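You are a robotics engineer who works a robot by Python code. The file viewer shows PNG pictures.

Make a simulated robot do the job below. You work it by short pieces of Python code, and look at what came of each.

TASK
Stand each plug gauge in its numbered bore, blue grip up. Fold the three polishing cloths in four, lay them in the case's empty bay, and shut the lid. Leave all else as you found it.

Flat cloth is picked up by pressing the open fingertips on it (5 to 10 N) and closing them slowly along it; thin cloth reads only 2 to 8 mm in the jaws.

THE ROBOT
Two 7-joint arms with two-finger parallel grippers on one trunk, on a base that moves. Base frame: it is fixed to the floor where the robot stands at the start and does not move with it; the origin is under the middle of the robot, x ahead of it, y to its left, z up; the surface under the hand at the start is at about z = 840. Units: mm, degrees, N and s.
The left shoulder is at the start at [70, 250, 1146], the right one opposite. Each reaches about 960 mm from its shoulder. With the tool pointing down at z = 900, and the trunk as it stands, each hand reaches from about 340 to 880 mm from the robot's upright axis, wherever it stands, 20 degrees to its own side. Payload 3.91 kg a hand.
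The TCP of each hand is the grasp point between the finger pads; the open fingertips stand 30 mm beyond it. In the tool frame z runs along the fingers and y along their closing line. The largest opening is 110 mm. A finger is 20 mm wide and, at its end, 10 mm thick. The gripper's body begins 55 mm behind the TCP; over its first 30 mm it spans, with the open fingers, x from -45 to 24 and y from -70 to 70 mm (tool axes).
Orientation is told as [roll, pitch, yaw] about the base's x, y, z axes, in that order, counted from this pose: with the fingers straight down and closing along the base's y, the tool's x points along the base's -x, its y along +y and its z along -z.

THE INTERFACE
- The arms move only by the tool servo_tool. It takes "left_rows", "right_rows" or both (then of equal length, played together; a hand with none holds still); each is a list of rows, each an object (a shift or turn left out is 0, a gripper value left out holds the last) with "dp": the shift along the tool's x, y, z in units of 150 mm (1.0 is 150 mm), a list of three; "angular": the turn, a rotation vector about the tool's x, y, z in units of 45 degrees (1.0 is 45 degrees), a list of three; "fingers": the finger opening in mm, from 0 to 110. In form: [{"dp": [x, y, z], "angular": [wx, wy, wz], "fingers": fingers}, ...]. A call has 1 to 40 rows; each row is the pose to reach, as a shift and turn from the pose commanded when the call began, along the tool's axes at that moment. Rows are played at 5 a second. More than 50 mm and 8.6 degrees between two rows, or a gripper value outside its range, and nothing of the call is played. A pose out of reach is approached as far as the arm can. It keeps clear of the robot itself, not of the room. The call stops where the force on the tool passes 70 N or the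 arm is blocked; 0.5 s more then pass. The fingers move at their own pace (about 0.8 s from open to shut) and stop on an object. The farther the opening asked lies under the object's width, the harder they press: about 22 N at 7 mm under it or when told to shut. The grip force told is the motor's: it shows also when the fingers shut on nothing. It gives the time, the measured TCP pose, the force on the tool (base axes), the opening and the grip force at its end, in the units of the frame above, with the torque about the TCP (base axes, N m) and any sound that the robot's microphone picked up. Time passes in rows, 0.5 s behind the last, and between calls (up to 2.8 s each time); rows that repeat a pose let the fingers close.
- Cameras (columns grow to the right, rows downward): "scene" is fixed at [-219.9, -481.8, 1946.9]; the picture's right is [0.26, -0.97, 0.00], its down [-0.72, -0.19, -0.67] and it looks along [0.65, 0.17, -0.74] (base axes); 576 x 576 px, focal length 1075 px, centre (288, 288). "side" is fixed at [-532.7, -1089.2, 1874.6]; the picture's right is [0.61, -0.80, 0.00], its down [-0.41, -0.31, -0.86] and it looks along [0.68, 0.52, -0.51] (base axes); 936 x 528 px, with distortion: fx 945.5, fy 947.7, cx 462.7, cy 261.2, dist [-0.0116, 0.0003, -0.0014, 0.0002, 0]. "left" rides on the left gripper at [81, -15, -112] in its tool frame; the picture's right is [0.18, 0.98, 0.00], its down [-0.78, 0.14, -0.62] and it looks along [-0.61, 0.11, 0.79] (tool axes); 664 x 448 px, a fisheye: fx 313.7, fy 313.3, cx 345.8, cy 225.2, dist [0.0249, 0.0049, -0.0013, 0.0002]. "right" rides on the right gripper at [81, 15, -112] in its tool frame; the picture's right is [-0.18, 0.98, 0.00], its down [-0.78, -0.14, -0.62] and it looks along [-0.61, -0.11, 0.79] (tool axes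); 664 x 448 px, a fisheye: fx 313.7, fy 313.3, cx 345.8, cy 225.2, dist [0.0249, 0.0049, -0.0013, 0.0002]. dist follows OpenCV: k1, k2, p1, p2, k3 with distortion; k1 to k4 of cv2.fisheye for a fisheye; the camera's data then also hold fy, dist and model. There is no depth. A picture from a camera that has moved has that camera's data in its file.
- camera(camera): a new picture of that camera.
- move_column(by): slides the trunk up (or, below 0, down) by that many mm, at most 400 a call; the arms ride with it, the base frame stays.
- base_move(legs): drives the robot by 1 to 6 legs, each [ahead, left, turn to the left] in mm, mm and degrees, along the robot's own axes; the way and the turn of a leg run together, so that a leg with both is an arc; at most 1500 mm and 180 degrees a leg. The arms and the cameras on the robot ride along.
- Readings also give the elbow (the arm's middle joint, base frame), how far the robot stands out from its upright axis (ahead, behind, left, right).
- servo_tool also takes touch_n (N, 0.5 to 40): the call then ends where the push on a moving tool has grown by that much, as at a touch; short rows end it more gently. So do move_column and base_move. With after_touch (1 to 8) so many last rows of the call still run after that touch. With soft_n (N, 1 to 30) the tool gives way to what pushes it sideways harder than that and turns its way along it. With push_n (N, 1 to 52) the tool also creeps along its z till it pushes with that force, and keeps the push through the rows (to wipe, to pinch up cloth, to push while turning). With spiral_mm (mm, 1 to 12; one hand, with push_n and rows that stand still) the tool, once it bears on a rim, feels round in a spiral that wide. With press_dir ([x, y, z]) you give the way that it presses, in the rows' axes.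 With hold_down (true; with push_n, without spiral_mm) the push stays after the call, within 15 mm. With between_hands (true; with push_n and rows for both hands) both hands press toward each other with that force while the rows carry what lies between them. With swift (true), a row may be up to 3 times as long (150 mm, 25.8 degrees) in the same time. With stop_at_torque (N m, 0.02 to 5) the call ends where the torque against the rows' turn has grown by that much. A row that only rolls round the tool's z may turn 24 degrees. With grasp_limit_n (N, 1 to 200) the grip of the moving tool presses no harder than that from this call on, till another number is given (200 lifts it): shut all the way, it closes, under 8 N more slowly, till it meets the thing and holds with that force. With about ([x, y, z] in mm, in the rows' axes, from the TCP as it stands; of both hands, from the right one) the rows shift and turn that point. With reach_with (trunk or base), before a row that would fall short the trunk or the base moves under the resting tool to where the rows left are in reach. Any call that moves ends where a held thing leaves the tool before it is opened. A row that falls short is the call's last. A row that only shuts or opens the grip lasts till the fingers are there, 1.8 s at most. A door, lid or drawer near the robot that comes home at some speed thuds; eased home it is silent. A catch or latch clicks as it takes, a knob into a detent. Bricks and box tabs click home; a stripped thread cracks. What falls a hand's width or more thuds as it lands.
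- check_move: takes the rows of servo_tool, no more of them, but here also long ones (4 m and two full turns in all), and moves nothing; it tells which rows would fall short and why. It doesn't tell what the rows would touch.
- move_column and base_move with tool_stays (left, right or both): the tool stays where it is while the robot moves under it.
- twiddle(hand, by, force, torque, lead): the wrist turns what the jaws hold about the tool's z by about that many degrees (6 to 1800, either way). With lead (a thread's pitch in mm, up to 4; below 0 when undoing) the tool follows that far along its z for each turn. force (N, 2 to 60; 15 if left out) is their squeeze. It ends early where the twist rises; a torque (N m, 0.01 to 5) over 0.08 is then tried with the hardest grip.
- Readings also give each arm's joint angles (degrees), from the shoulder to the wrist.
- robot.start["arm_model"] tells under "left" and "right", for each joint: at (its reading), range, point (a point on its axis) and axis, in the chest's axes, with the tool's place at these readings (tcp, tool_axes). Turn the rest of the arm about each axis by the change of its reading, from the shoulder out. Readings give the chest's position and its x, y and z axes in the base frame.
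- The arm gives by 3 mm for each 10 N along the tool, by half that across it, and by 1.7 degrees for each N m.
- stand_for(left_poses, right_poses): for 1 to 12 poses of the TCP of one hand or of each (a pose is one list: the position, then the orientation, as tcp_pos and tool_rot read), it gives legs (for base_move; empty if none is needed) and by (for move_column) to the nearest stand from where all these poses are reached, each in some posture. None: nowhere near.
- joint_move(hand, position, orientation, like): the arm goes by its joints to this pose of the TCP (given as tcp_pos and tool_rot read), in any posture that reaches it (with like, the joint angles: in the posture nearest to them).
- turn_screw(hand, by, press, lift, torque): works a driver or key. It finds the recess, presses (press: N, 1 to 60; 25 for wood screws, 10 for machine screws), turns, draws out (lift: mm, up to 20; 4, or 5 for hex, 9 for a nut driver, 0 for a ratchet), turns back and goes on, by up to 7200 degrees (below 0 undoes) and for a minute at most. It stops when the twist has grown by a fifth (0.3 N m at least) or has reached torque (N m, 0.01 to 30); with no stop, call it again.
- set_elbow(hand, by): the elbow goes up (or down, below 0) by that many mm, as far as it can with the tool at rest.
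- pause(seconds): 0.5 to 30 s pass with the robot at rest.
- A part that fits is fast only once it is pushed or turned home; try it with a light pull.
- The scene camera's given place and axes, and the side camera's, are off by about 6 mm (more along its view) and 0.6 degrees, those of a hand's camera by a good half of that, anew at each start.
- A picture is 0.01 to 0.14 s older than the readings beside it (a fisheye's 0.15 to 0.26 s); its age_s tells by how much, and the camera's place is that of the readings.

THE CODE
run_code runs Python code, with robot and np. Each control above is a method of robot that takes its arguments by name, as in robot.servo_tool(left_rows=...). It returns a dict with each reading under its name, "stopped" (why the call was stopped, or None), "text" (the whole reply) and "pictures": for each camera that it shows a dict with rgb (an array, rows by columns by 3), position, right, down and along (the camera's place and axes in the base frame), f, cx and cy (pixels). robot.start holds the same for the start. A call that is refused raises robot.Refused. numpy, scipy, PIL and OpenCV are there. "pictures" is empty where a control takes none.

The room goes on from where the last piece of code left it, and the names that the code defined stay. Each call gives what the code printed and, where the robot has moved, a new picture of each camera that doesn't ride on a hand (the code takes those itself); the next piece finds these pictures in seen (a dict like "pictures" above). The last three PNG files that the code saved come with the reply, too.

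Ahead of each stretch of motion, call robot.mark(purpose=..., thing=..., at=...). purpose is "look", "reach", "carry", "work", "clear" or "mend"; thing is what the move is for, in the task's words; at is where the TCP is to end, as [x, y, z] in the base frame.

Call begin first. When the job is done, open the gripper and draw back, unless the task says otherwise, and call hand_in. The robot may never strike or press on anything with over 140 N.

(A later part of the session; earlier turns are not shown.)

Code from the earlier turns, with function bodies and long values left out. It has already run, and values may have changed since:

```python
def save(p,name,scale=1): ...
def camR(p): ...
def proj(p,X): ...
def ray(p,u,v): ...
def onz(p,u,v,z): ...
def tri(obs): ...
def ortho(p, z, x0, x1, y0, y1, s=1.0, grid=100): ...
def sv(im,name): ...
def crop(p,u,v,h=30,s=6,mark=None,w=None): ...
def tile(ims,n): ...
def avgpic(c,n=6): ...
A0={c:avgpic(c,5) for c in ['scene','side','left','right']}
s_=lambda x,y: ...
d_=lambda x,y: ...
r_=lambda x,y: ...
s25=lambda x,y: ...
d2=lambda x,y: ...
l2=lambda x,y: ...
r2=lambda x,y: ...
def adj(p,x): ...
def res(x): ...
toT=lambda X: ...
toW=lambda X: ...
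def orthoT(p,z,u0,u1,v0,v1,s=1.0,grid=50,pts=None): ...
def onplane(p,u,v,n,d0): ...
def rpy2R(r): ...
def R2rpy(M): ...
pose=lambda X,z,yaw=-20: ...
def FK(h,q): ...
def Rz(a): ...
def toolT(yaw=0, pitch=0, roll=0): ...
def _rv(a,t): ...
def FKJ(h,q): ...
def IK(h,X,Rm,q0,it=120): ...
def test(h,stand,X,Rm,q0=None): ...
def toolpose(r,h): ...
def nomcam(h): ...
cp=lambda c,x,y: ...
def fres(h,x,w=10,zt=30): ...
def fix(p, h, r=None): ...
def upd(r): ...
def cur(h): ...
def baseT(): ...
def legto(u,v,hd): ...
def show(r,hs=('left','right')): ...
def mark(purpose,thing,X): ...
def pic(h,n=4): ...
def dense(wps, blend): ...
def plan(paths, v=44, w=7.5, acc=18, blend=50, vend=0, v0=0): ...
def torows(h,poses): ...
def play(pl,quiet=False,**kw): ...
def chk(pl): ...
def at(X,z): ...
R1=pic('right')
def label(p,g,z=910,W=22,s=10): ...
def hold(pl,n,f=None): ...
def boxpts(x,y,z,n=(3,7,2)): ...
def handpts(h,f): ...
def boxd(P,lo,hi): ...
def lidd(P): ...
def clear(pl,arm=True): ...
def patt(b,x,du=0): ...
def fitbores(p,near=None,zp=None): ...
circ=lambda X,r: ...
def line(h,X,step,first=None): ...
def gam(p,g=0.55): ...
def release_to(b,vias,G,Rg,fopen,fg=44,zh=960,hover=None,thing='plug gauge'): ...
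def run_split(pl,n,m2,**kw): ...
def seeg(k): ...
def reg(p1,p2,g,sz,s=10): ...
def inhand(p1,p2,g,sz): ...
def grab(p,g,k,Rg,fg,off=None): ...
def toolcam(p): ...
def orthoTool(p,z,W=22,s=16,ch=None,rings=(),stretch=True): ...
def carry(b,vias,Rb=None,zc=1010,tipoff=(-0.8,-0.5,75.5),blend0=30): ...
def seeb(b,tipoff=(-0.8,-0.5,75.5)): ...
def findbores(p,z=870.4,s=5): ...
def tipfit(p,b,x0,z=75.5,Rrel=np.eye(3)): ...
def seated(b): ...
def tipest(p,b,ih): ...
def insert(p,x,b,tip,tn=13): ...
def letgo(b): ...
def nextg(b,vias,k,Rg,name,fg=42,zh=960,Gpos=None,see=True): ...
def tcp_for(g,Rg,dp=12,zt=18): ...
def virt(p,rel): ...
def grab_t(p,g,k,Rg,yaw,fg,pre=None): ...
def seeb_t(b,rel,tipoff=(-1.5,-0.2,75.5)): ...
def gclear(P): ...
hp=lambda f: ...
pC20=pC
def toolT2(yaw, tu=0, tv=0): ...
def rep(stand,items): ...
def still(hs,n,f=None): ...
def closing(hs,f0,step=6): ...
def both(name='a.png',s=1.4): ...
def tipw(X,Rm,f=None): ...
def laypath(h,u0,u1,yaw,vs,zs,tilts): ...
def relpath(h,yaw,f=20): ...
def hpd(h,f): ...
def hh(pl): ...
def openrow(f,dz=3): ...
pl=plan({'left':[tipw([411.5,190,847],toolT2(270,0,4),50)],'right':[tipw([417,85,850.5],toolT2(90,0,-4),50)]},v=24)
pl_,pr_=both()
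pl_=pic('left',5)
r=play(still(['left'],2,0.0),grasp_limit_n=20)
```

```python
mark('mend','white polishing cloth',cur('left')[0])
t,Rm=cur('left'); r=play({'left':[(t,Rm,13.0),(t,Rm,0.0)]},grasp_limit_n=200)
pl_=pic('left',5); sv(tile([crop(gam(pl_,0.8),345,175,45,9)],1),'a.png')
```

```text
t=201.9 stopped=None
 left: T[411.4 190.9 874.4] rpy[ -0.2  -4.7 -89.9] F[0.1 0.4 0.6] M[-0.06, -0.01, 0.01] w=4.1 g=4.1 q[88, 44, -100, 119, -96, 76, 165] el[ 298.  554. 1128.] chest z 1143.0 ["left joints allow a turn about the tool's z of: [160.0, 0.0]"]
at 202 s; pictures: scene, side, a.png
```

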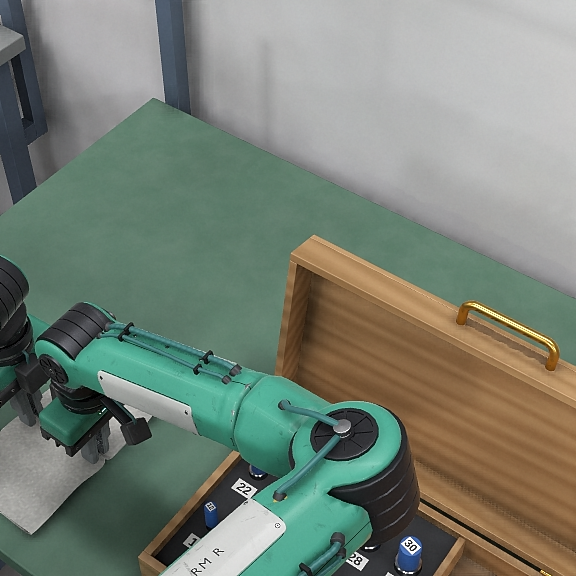

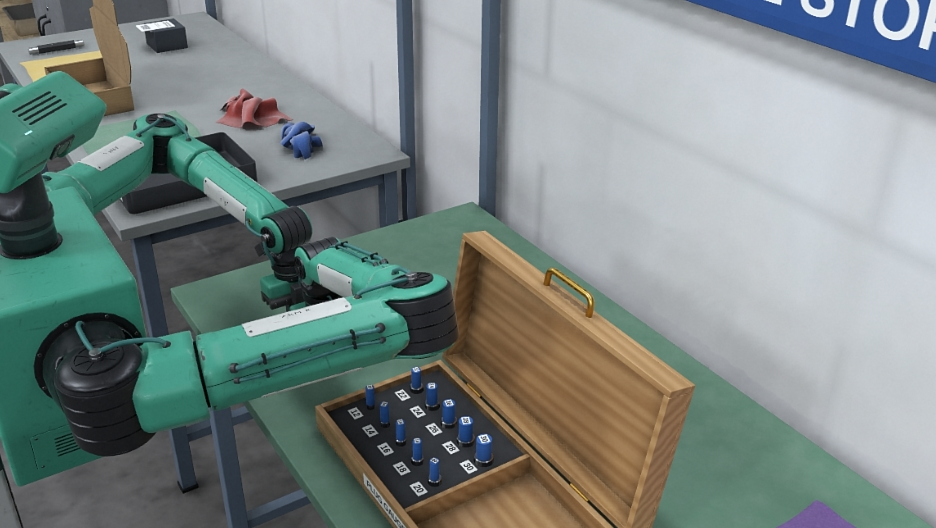

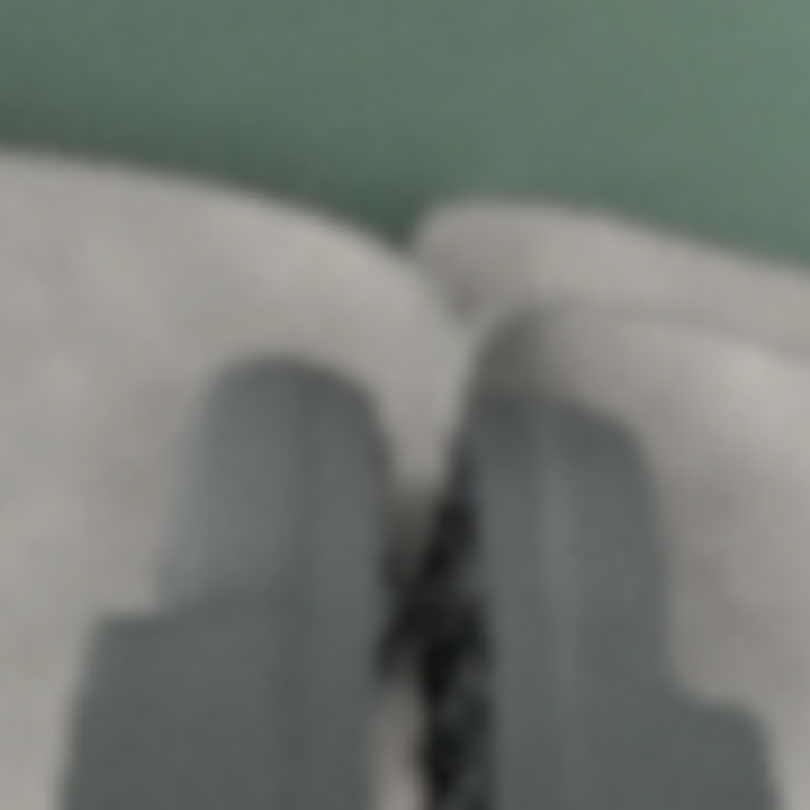

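```python
tl,Rl=cur('left'); tr,Rr=cur('right')
mark('work','white polishing cloth',tl+[0,0,150])
pl=plan({'left':[(tl+[0,0,48],Rl,0)],'right':[(tr+[0,0,47],Rr,0)]},v=16,acc=8)
r=play(pl)
pl_,pr_=both()
sv(tile([crop(gam(pl_,0.8),345,150,100,4.5),crop(gam(pr_,0.8),338,150,100,4.5)],2),'b.png')
```

```text
t=203.5 stopped=None
 left: T[411.5 190.7 918. ] rpy[  0.   -4.1 -89.9] F[0.2 0.2 0.1] M[-0.08, 0.0, 0.0] w=4.1 g=4.0 q[91, 45, -97, 120, -91, 80, 166] el[ 297.  555. 1148.]
 right: T[417.6  83.6 922.9] rpy[ 0.1 -3.9 90.4] F[-0.3  0.3  0.2] M[0.01, -0.01, -0.04] w=4.1 g=21.6 q[98, 14, -102, 105, 94, -74, -1] el[ 389. -291. 1190.] chest z 1142.9 ["left joints allow a turn about the tool's z of: [160.0, 0.0]", "right joints allow a turn about the tool's z of: [140.0, -170.0]"]
at 204 s; pictures: scene, side, a.png, b.png
```

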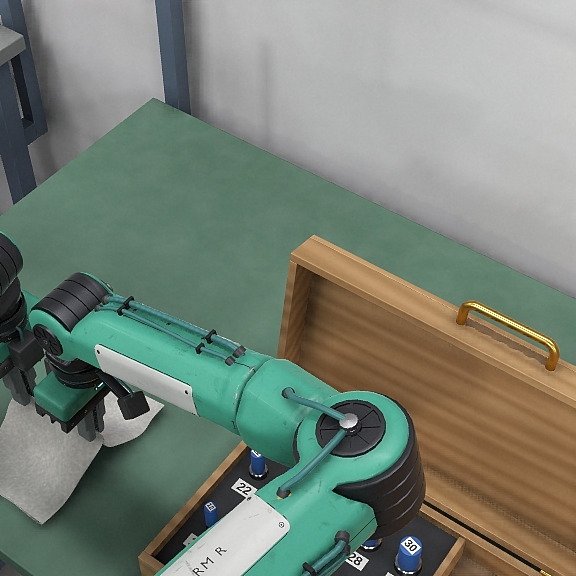

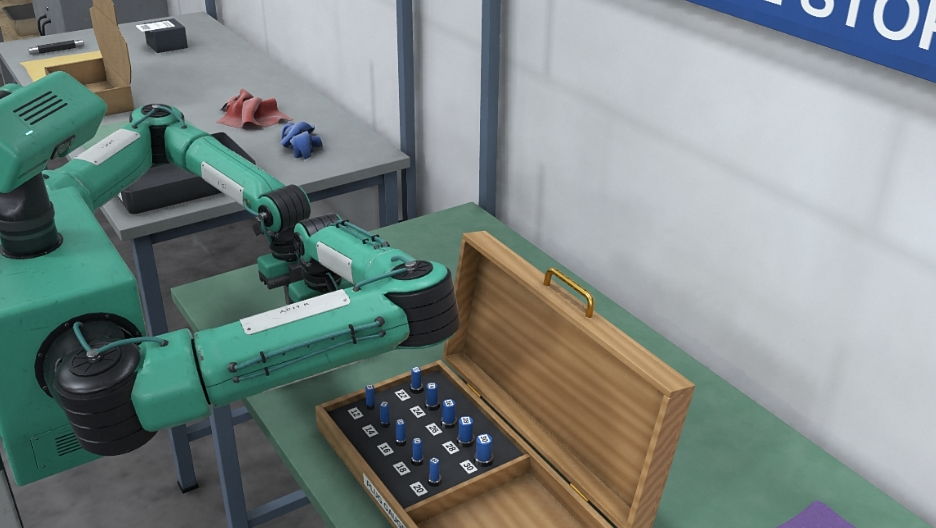

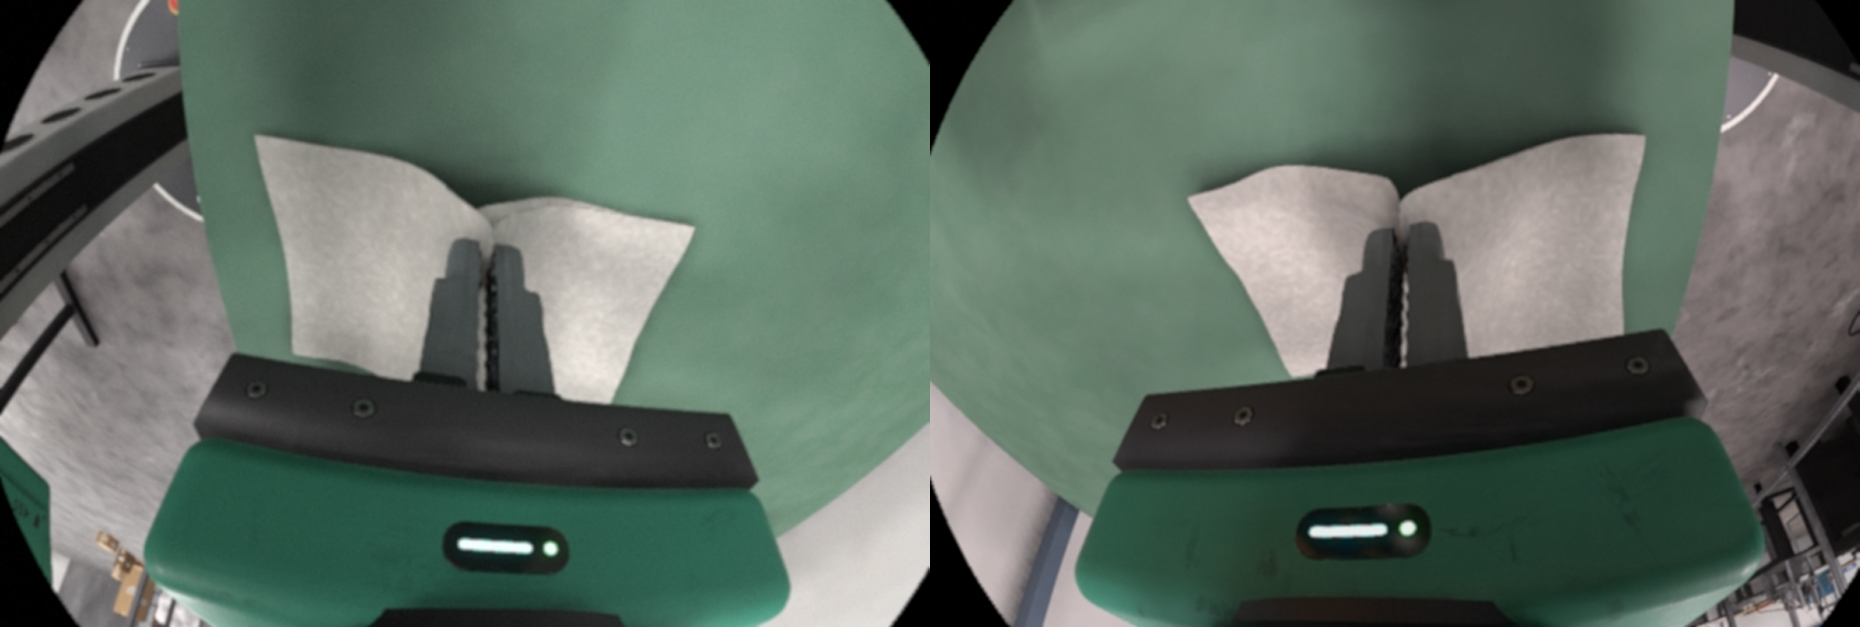

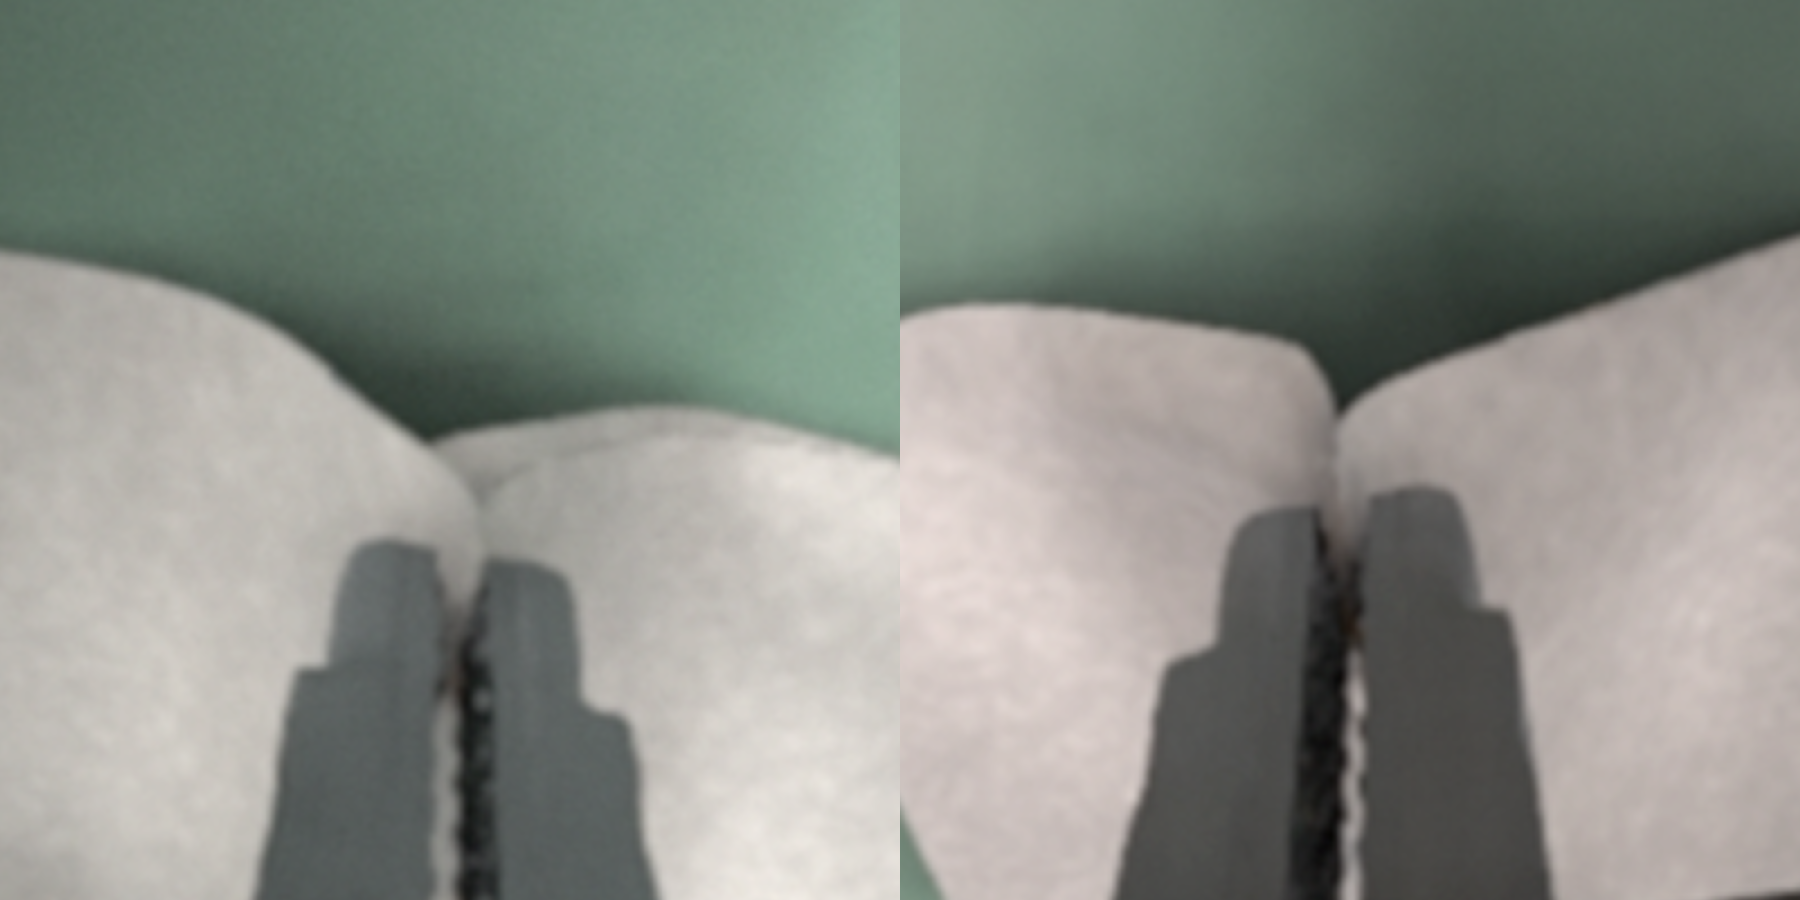

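```python
RL,RR=toolT2(269,0,4),toolT2(89,0,-4)
pl=plan({'left':[tipw([415,192,985],RL,0),tipw([465,225,1062],RL,0)],'right':[tipw([418,87,989],RR,0),tipw([466,120,1066],RR,0)]},v=28,acc=10,blend=60)
r=chk(pl); assert 'every row' in r['text'] and hh(pl)>20
mark('carry','white polishing cloth',[375,-390,885]); play(pl)
pl_,pr_=both()
sv(tile([orthoT(q,884,300,600,-580,-300,2.2,20) for q in (R1,pC20,fix(A0['right'],'right'))],3),'b.png')
```

```text
10 rows: every row is in reach
hand-hand [26, 26, 27, 27, 28, 28, 28, 28, 27, 27]
t=205.9 stopped=None
 left: T[ 465.4  228.2 1091.9] rpy[ -0.1  -4.6 -90.9] F[ 0.4 -1.3  0.1] M[-0.1, 0.01, 0.01] w=4.1 g=4.2 q[105, 46, -88, 108, -74, 95, 153] el[ 281.  560. 1220.]
 right: T[ 466.2  119.  1095.5] rpy[ 0.  -3.8 88.7] F[-0.4  1.4  0.1] M[0.06, 0.0, -0.03] w=4.1 g=22.4 q[109, 9, -92, 89, 109, -88, -9] el[ 376. -256. 1272.] chest z 1142.5 ["left joints allow a turn about the tool's z of: [160.0, -20.0]", "right joints allow a turn about the tool's z of: [140.0, -160.0]"]
at 207 s; pictures: scene, side, a.png, b.png
```

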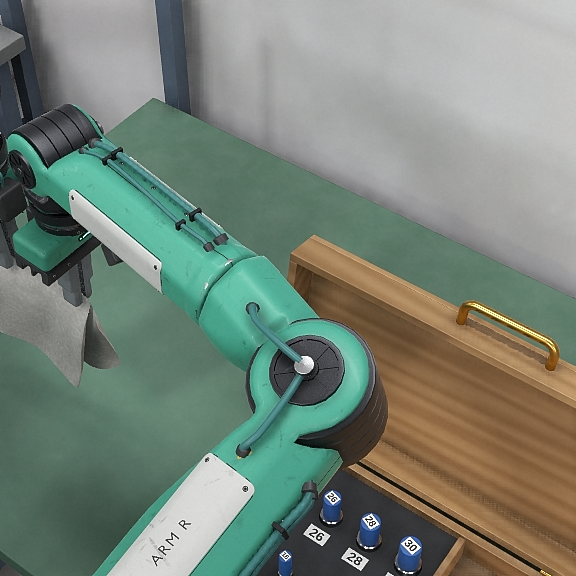

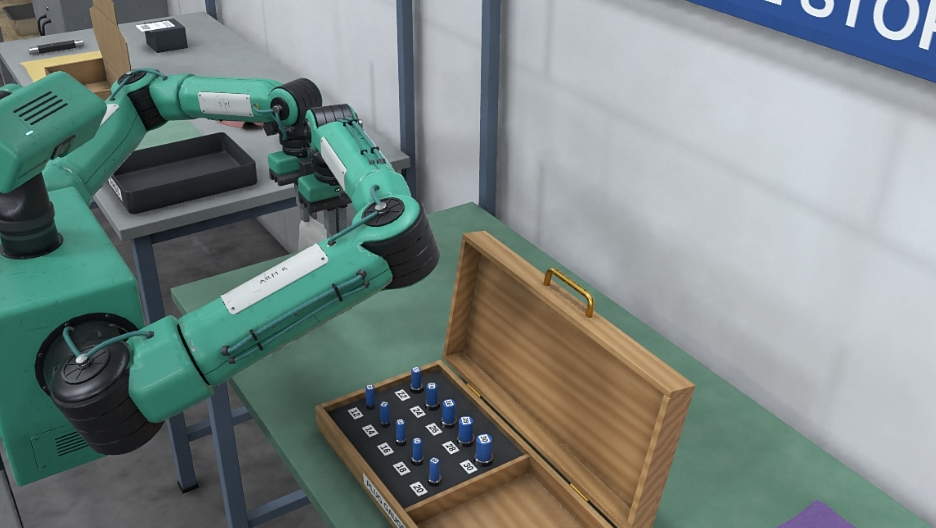

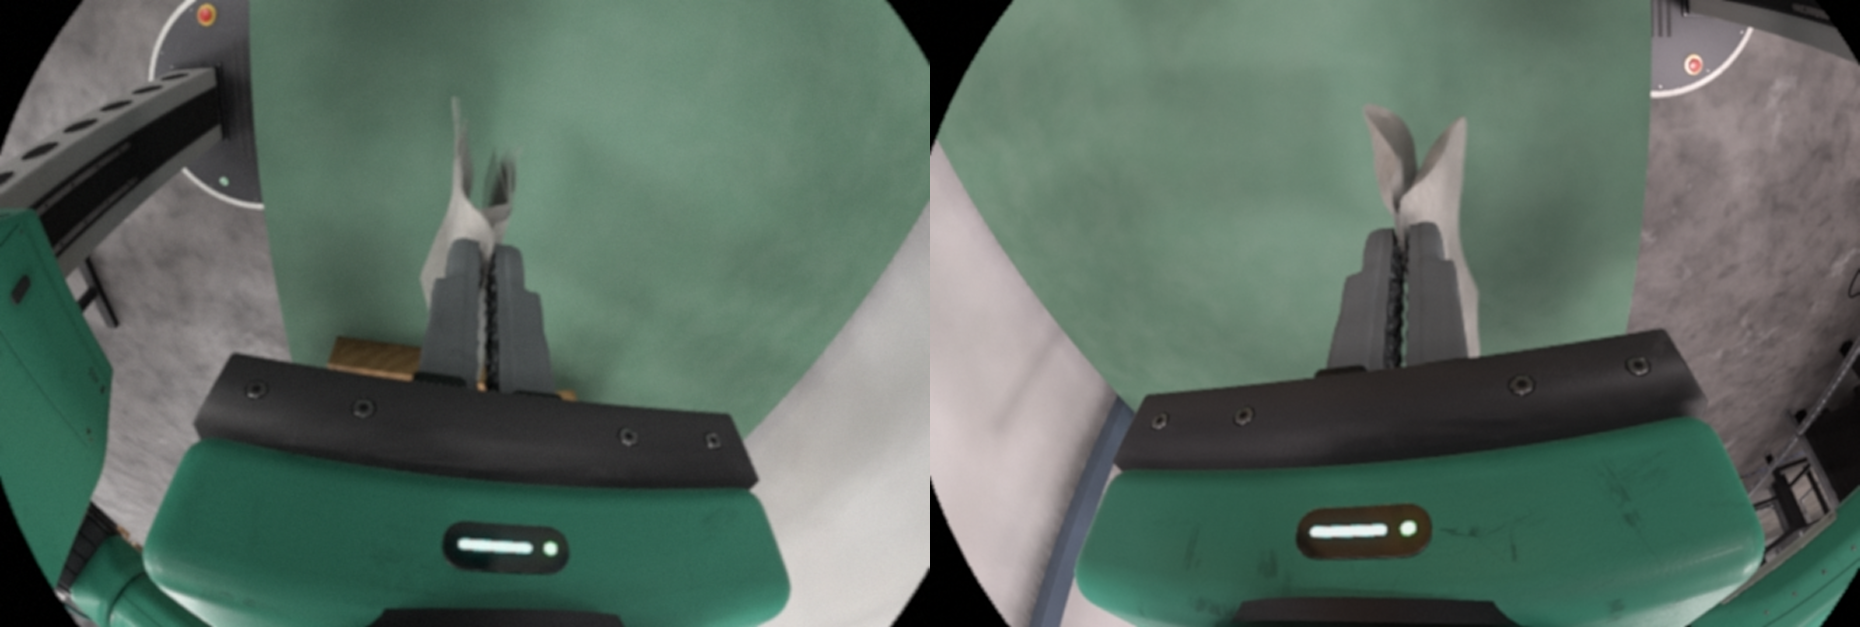

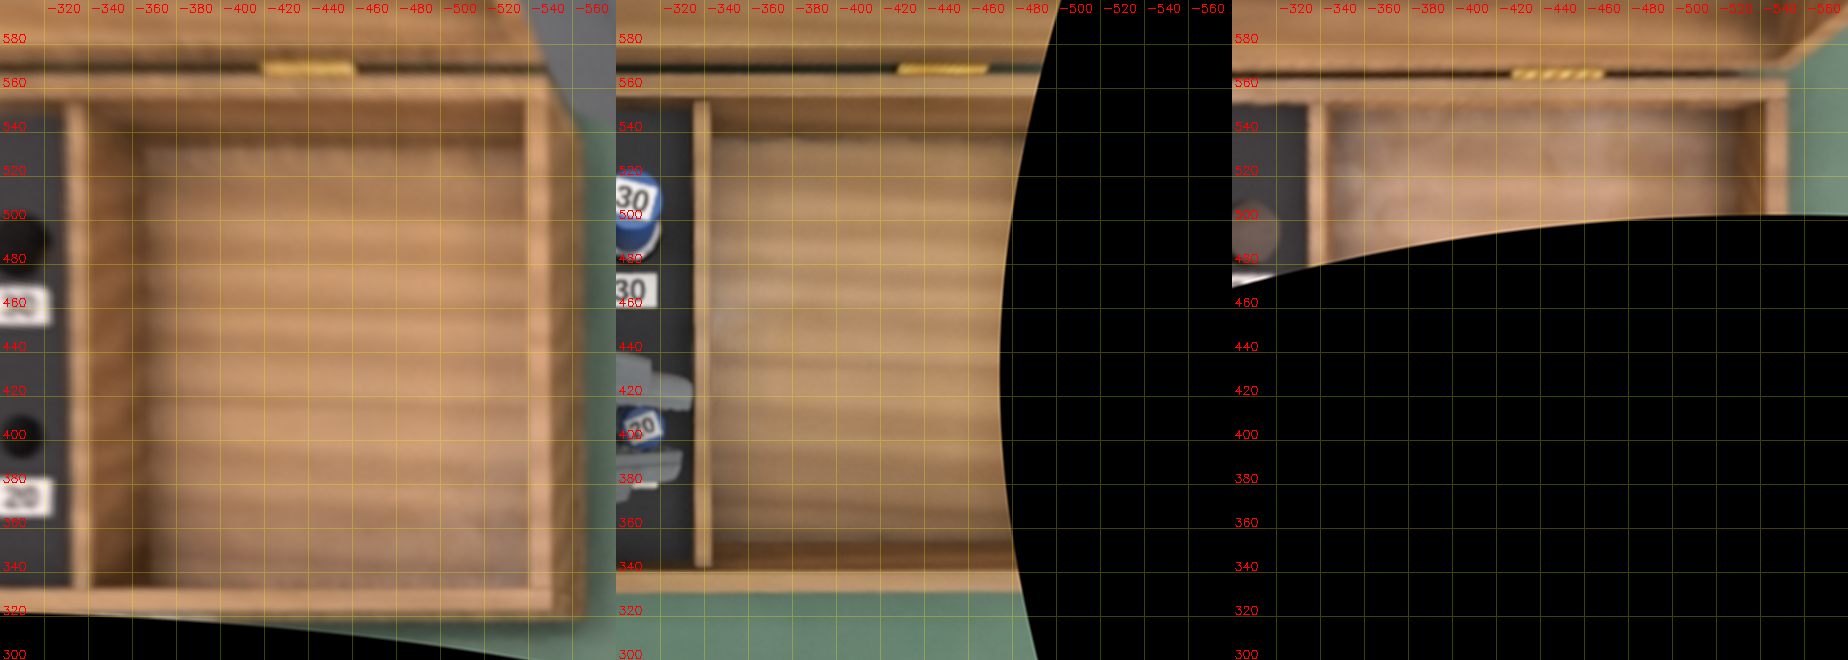

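```python
leg=legto(-100,-655,0); print(leg)
r=upd(robot.base_move(legs=[leg])); show(r); print(baseT(),r['stands out'])
pl_,pr_=both()
```

```text
[-32.07164917381526, -692.5680460828936, -0.1999999999999993]
t=211.3 stopped=None
 left: T[ 430.7 -477.6 1090.7] rpy[ -0.1  -4.6 -92. ] F[ 0.3 -0.9  0.5] M[-0.08, 0.02, 0.02] w=4.1 g=4.4 q[105, 46, -88, 108, -74, 95, 153] el[ 254. -142. 1220.]
 right: T[ 429.1 -586.7 1095.2] rpy[-0.  -3.7 87.6] F[-0.1  1.7  0. ] M[-0.0, 0.03, -0.02] w=4.1 g=21.9 q[109, 9, -92, 89, 109, -88, -9] el[ 332. -960. 1272.] chest z 1142.5 []
[-108.9 -659.2   -1.2] [600.0, 290.0, 590.0, 350.0]
at 212 s; pictures: scene, side, a.png
```

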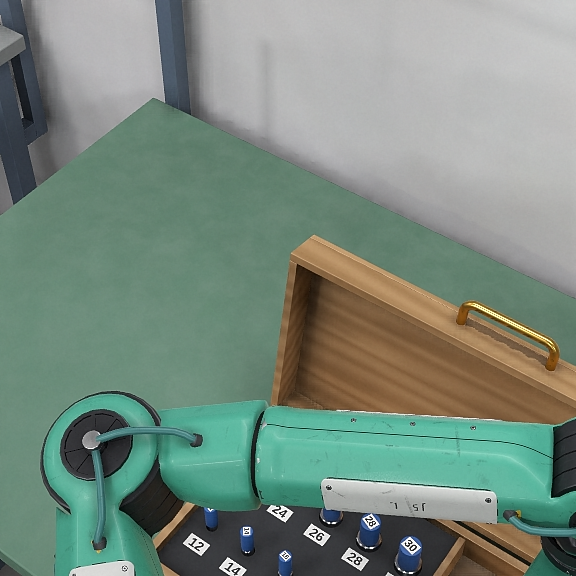

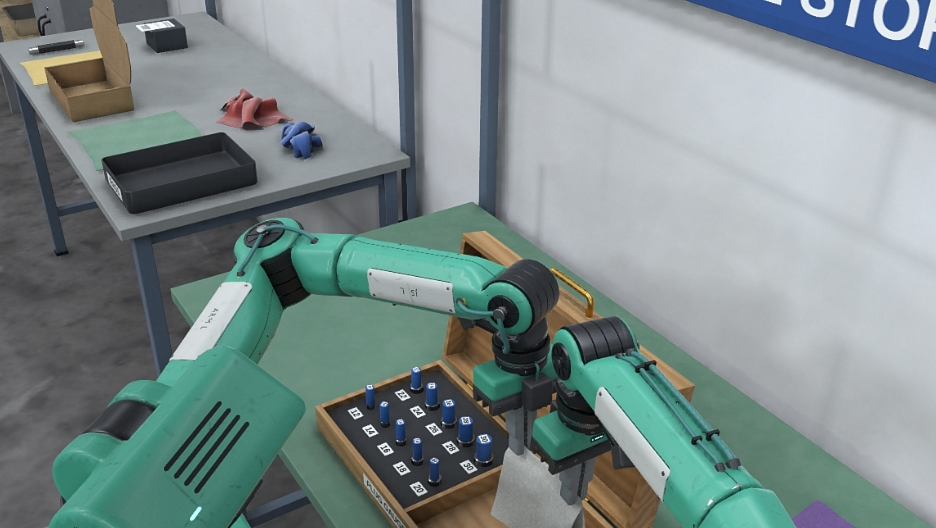

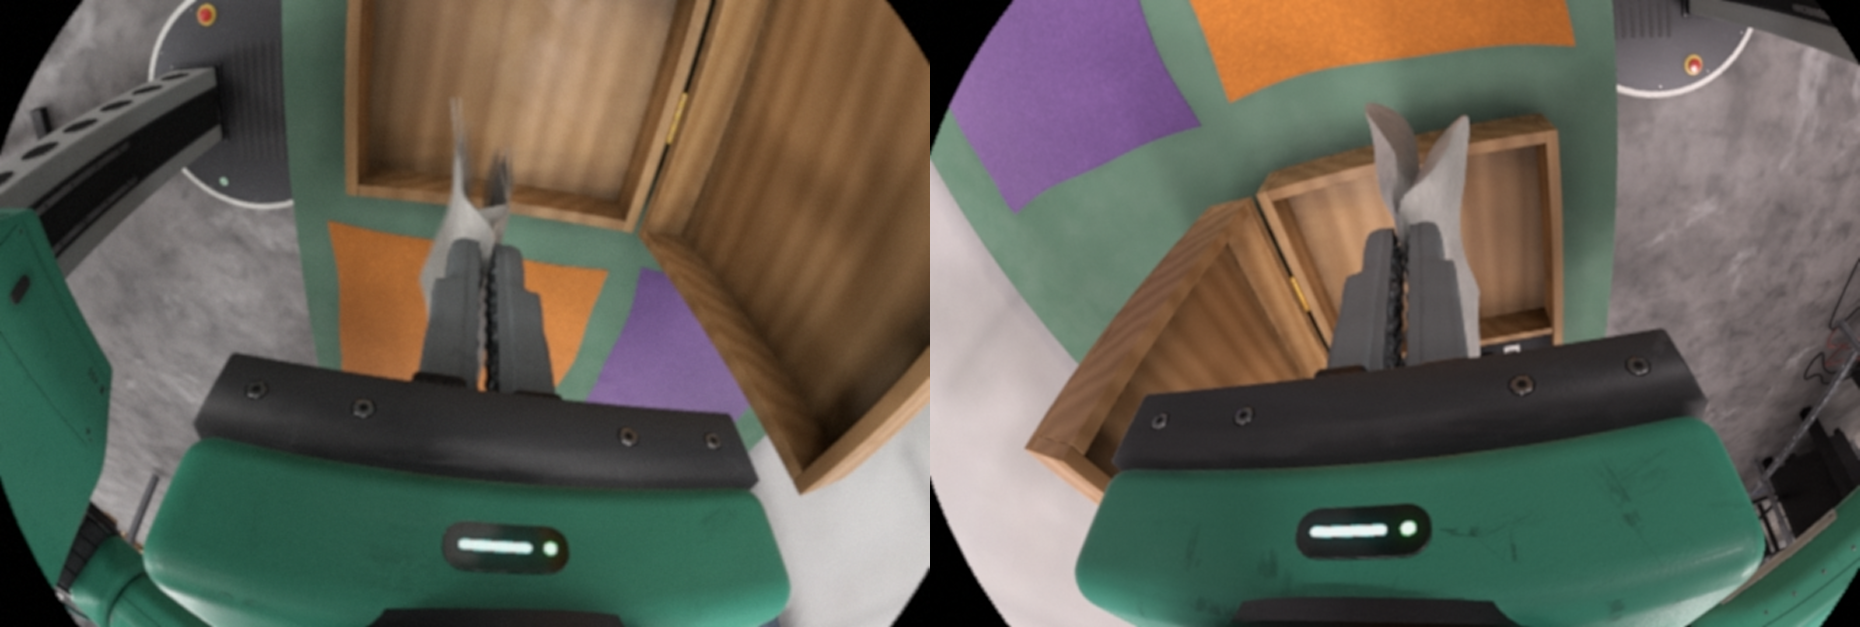

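```python
pl_bay,pr_bay=pl_,pr_
sv(tile([orthoT(q,884,300,600,-580,-300,2.6,20) for q in (pl_,pr_)],2),'b.png')
def caseclear(P):
    W=[([331,-552,830],[341,-60,885]),([556,-552,830],[566,-60,885]),([331,-552,830],[566,-542,885]),([341,-343,830],[556,-335,882])]
    return min(boxd(P,lo,hi).min() for lo,hi in W)
def fingpts(f):
    P=[]
    for s in (-1,1): P+=[boxpts((-10,10),(s*f/2,s*(f/2+10)),(5,30),(2,2,6)),boxpts((-10,10),(s*f/2,s*(f/2+17)),(-55,5),(2,2,16))]
    return np.vstack(P+[boxpts((-45,24),(-72,72),(-85,-55),(6,25,2))])
def baypaths(zf,Lh=118,vm=-444,sp=103.5,du=0):
    pts=[(520,Lh+42,12),(523,Lh+6,14),(490,Lh-9,15),(440,Lh-42,17),(403,42,19),(388,12,20)]
    return {h:[tipw([u+du,vm+s*sp/2,zf[h]+z],toolT2(yaw,-a,4*s),0) for u,z,a in pts] for h,s,yaw in (('left',1,270),('right',-1,90))}
ZF={'left':850,'right':854}
bp=baypaths(ZF)
pl1=plan({h:w[:2] for h,w in bp.items()},v=26,acc=9,blend=30); clear(pl1); chk(pl1); hh(pl1)
pl=plan(bp,v=24,acc=9,blend=30); clear(pl); chk(pl); hh(pl)
for h,ps in pl.items(): print(h,'case',[round(caseclear(fingpts(4)@Rm.T+X)) for X,Rm,F in ps[-4:]],'open',round(caseclear(fingpts(18)@ps[-1][1].T+ps[-1][0])),'gauges',round(gclear(hpd(h,4)@ps[-1][1].T+ps[-1][0])))
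```

```text
clearance hand/arm/joint margin {'left': (27, 98, 20), 'right': (28, 100, 18)}
10 rows: every row is in reach
hand-hand [27, 27, 27, 27, 26, 26, 26, 26, 26, 26]
clearance hand/arm/joint margin {'left': (31, 103, 12), 'right': (32, 104, 18)}
17 rows: every row is in reach
hand-hand [27, 27, 27, 27, 26, 26, 26, 26, 26, 26, 26, 26, 26, 26, 26, 26, 26]
left case [40, 31, 21, 17] open 10 gauges 63
right case [38, 32, 22, 19] open 12 gauges 157
at 212 s; pictures: scene, side, b.png
```

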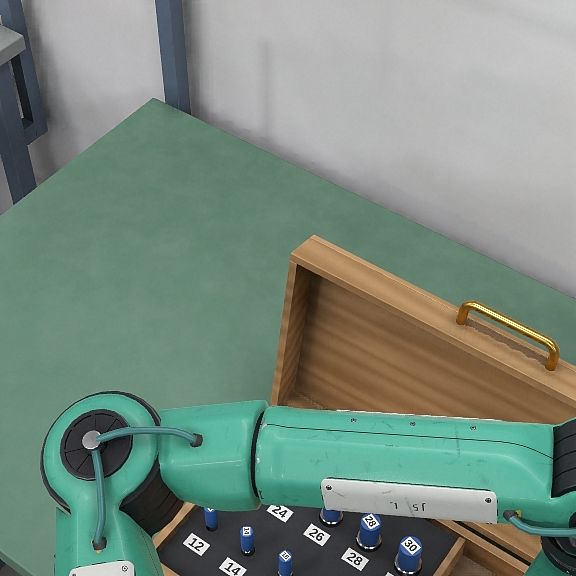

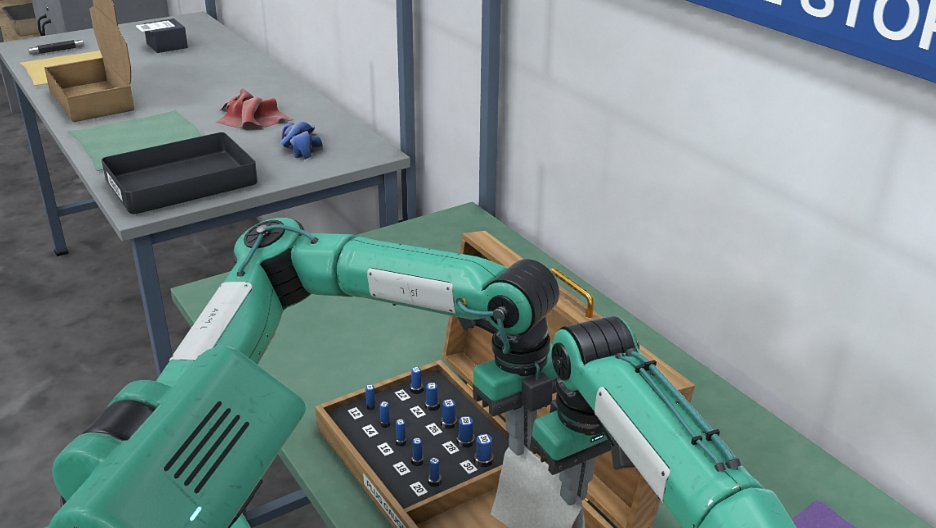

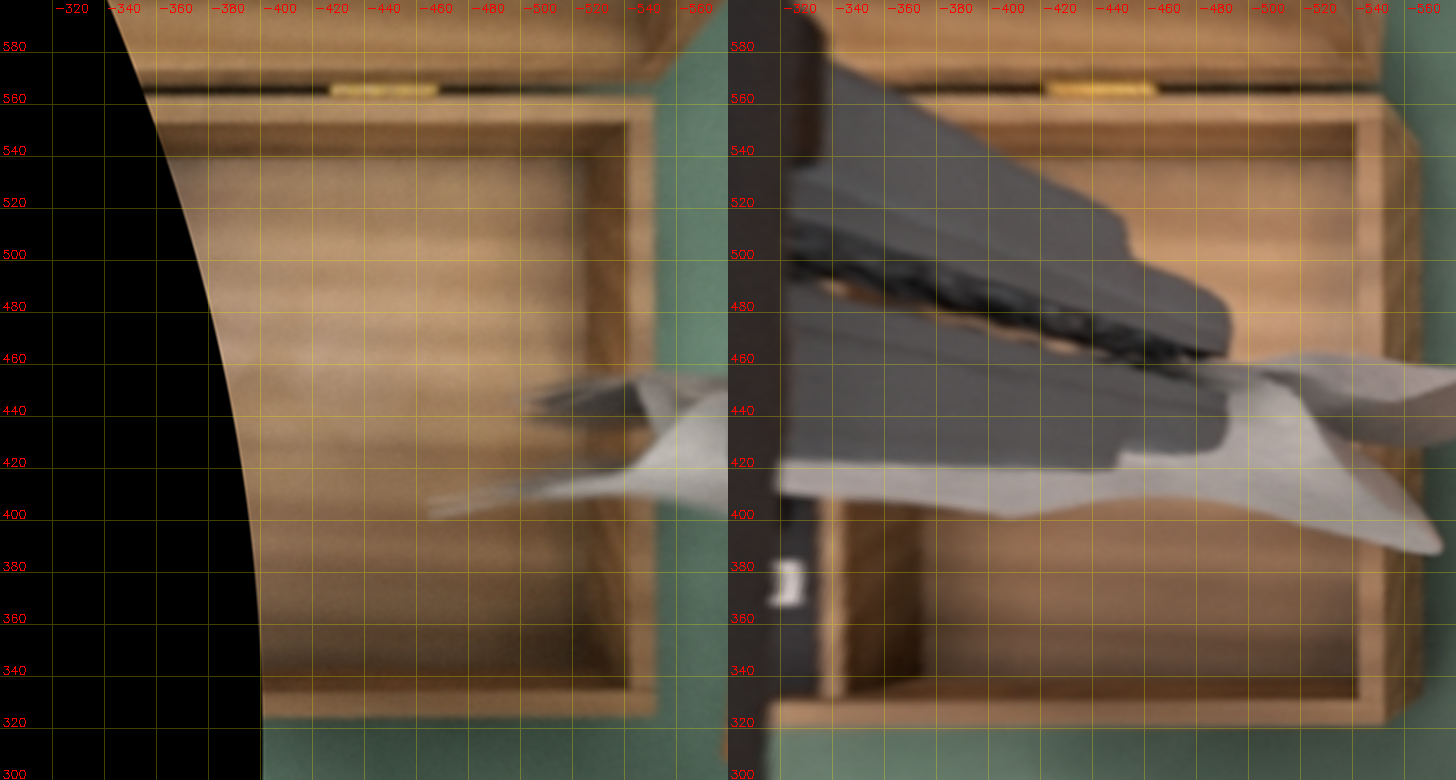

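```python
bp=baypaths(ZF,du=-4)
pl1=plan({h:w[:2] for h,w in bp.items()},v=26,acc=9,blend=30)
play(pl1)
pl_,pr_=both()
```

```text
t=215.3 stopped=None
 left: T[ 511.4 -391.8 1003.7] rpy[ 14.1  -3.9 -91. ] F[0.1 0.6 0.6] M[-0.05, 0.06, -0.01] w=4.0 g=3.9 q[96, 54, -91, 106, -94, 81, 142] el[ 218. -100. 1170.]
 right: T[ 512.2 -498.6 1007.7] rpy[-13.8  -4.   91. ] F[-0.1 -0.   0.3] M[0.0, 0.05, -0.03] w=4.1 g=21.8 q[103, -5, -99, 73, 93, -76, -14] el[ 345. -864. 1228.] chest z 1142.5 ["left joints allow a turn about the tool's z of: [160.0, -30.0]", "right joints allow a turn about the tool's z of: [140.0, -150.0]"]
at 215 s; pictures: scene, side, a.png
```

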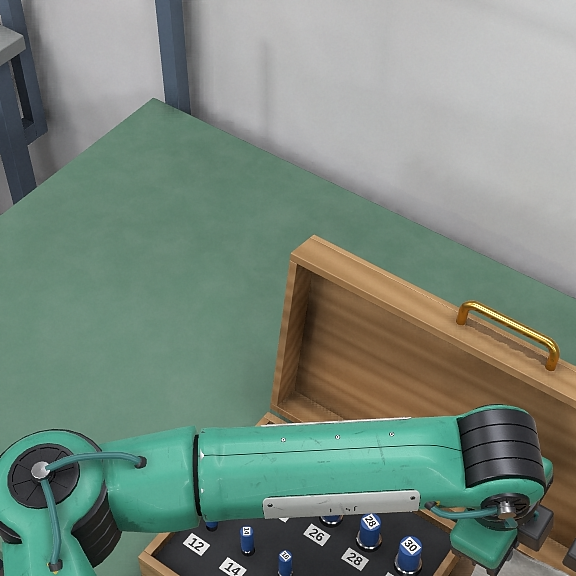

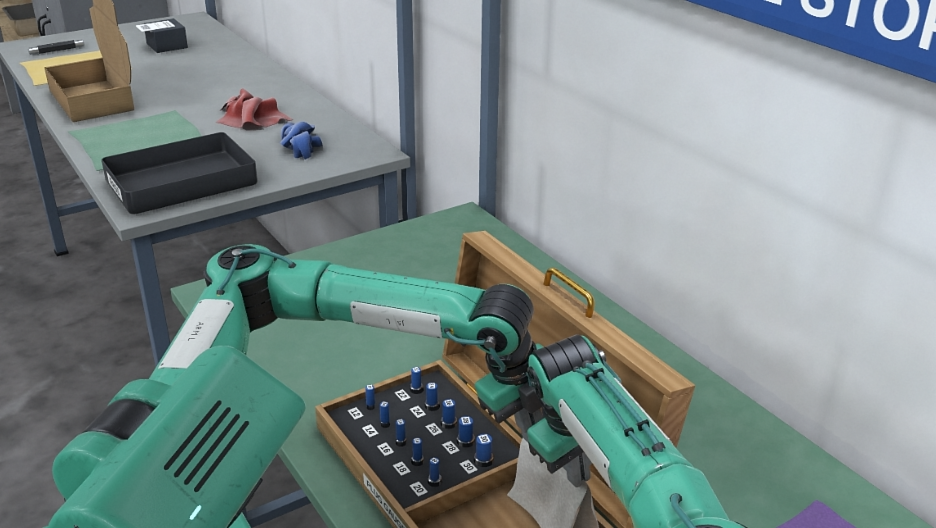

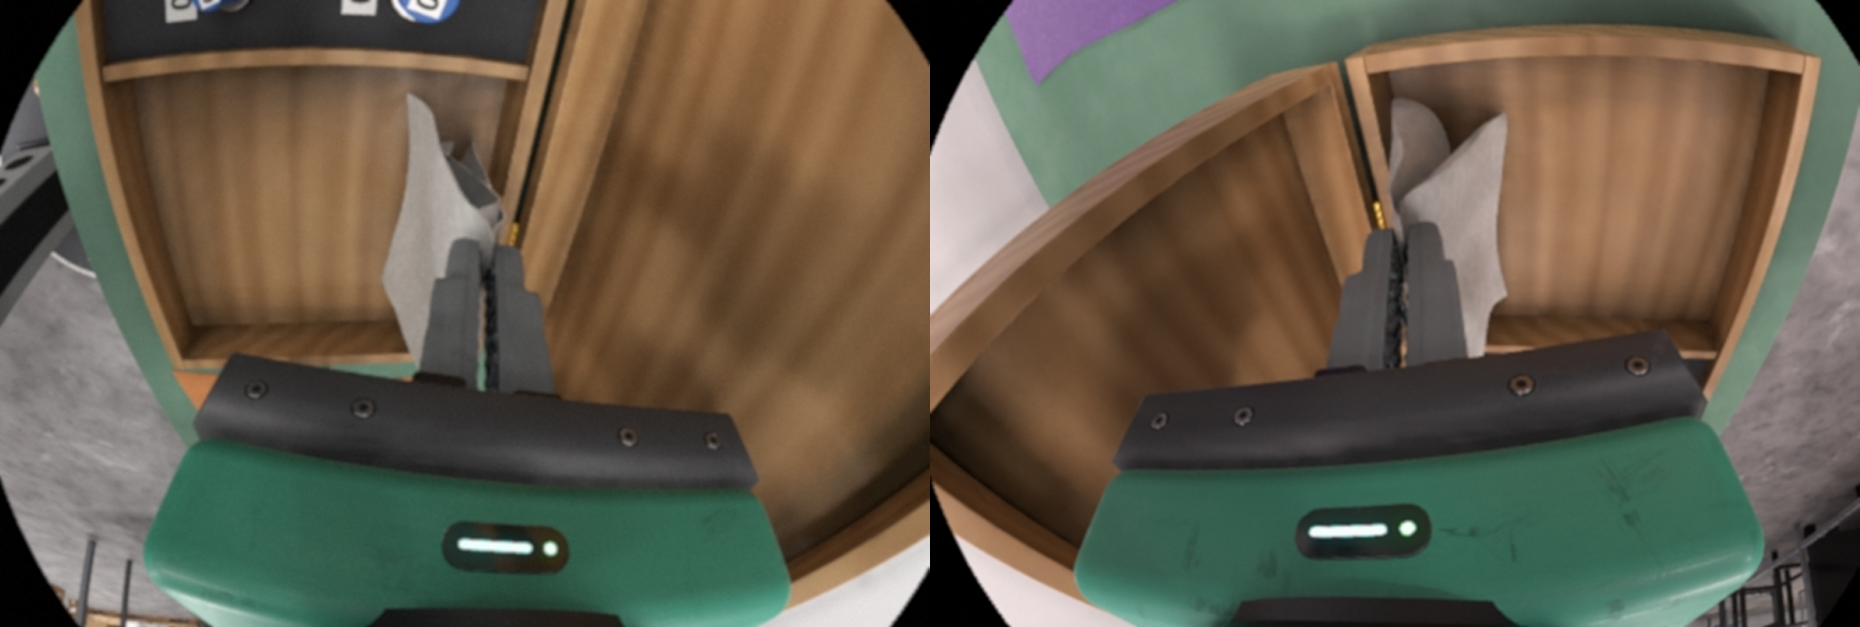

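```python
for o in ([(pr_,410.6,81.3),(pl_,273.4,199.1)],[(pl_,291.3,66.3),(pr_,412,211.3)]):
    X,e=tri(o); print(toT(X),e)
sv(tile([crop(gam(pl_,0.8),325,130,90,5),crop(gam(pr_,0.8),370,140,90,5)],2),'b.png')
```

```text
[ 490.7 -501.1  845.1] [0.7, 0.7]
[ 496.8 -362.7  851.5] [0.7, 0.7]
at 215 s; pictures: b.png
```

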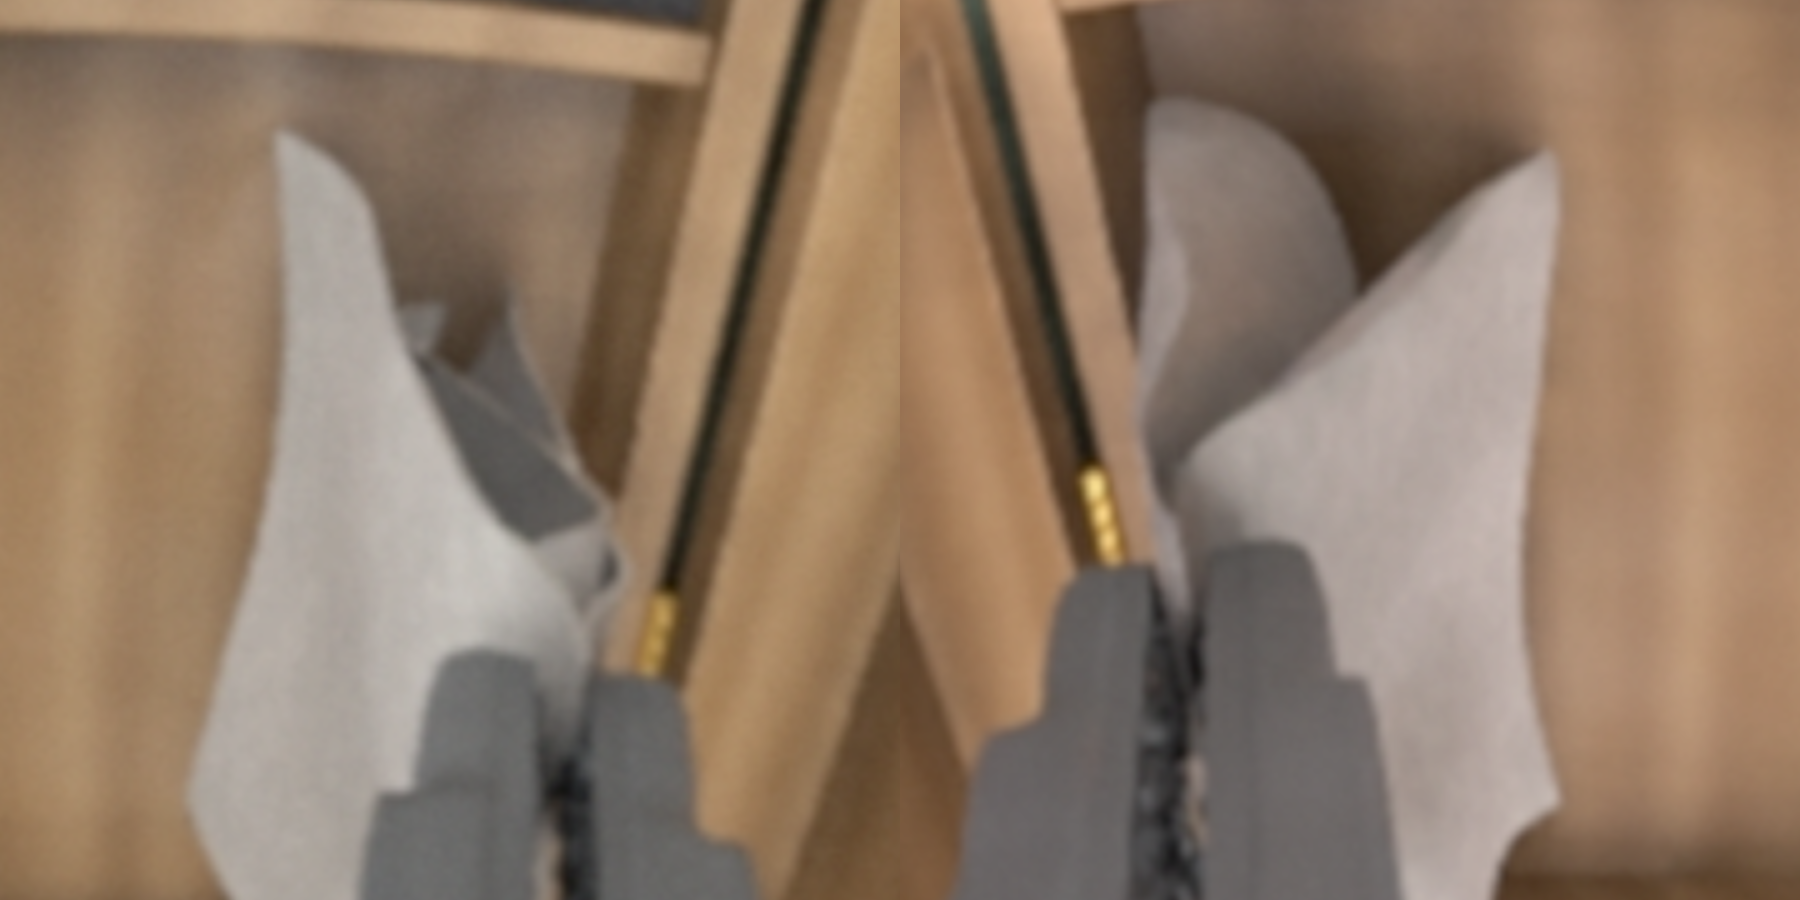

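```python
def sweep(zf,Lh=125,vm=-444,sp=103.5,du=0):
    pts=[(484,Lh-1,14),(452,Lh-11,15),(419,Lh-38,16),(391,42,17),(377,12,17)]
    return {h:[tipw([u+du,vm+s*sp/2,zf[h]+z],toolT2(yaw,-a,4*s),0) for u,z,a in pts] for h,s,yaw in (('left',1,270),('right',-1,90))}
pl=plan(sweep(ZF),v=20,acc=9,blend=25); c=clear(pl); r=chk(pl); d=hh(pl)
assert 'every row' in r['text'] and d>20
play(pl)
pl_,pr_=both()
```

```text
clearance hand/arm/joint margin {'left': (37, 107, 13), 'right': (37, 107, 19)}
12 rows: every row is in reach
hand-hand [25, 25, 26, 26, 26, 26, 26, 26, 26, 26, 26, 26]
t=218.4 stopped=None
 left: T[ 368.1 -389.8  891.3] rpy[ 16.9  -3.4 -91.1] F[0.3 0.5 1. ] M[-0.07, 0.08, -0.02] w=4.0 g=4.4 q[87, 67, -99, 132, -114, 72, 159] el[ 145.  -51. 1129.]
 right: T[ 368.4 -497.8  894.1] rpy[-17.3  -3.8  91. ] F[0.4 0.3 1.7] M[-0.0, 0.03, -0.03] w=4.1 g=21.7 q[100, -6, -108, 98, 78, -70, 16] el[ 349. -858. 1203.] chest z 1141.4 ["left joints allow a turn about the tool's z of: [160.0, -10.0]", "right joints allow a turn about the tool's z of: [140.0, -170.0]"]
at 218 s; pictures: scene, side, a.png
```

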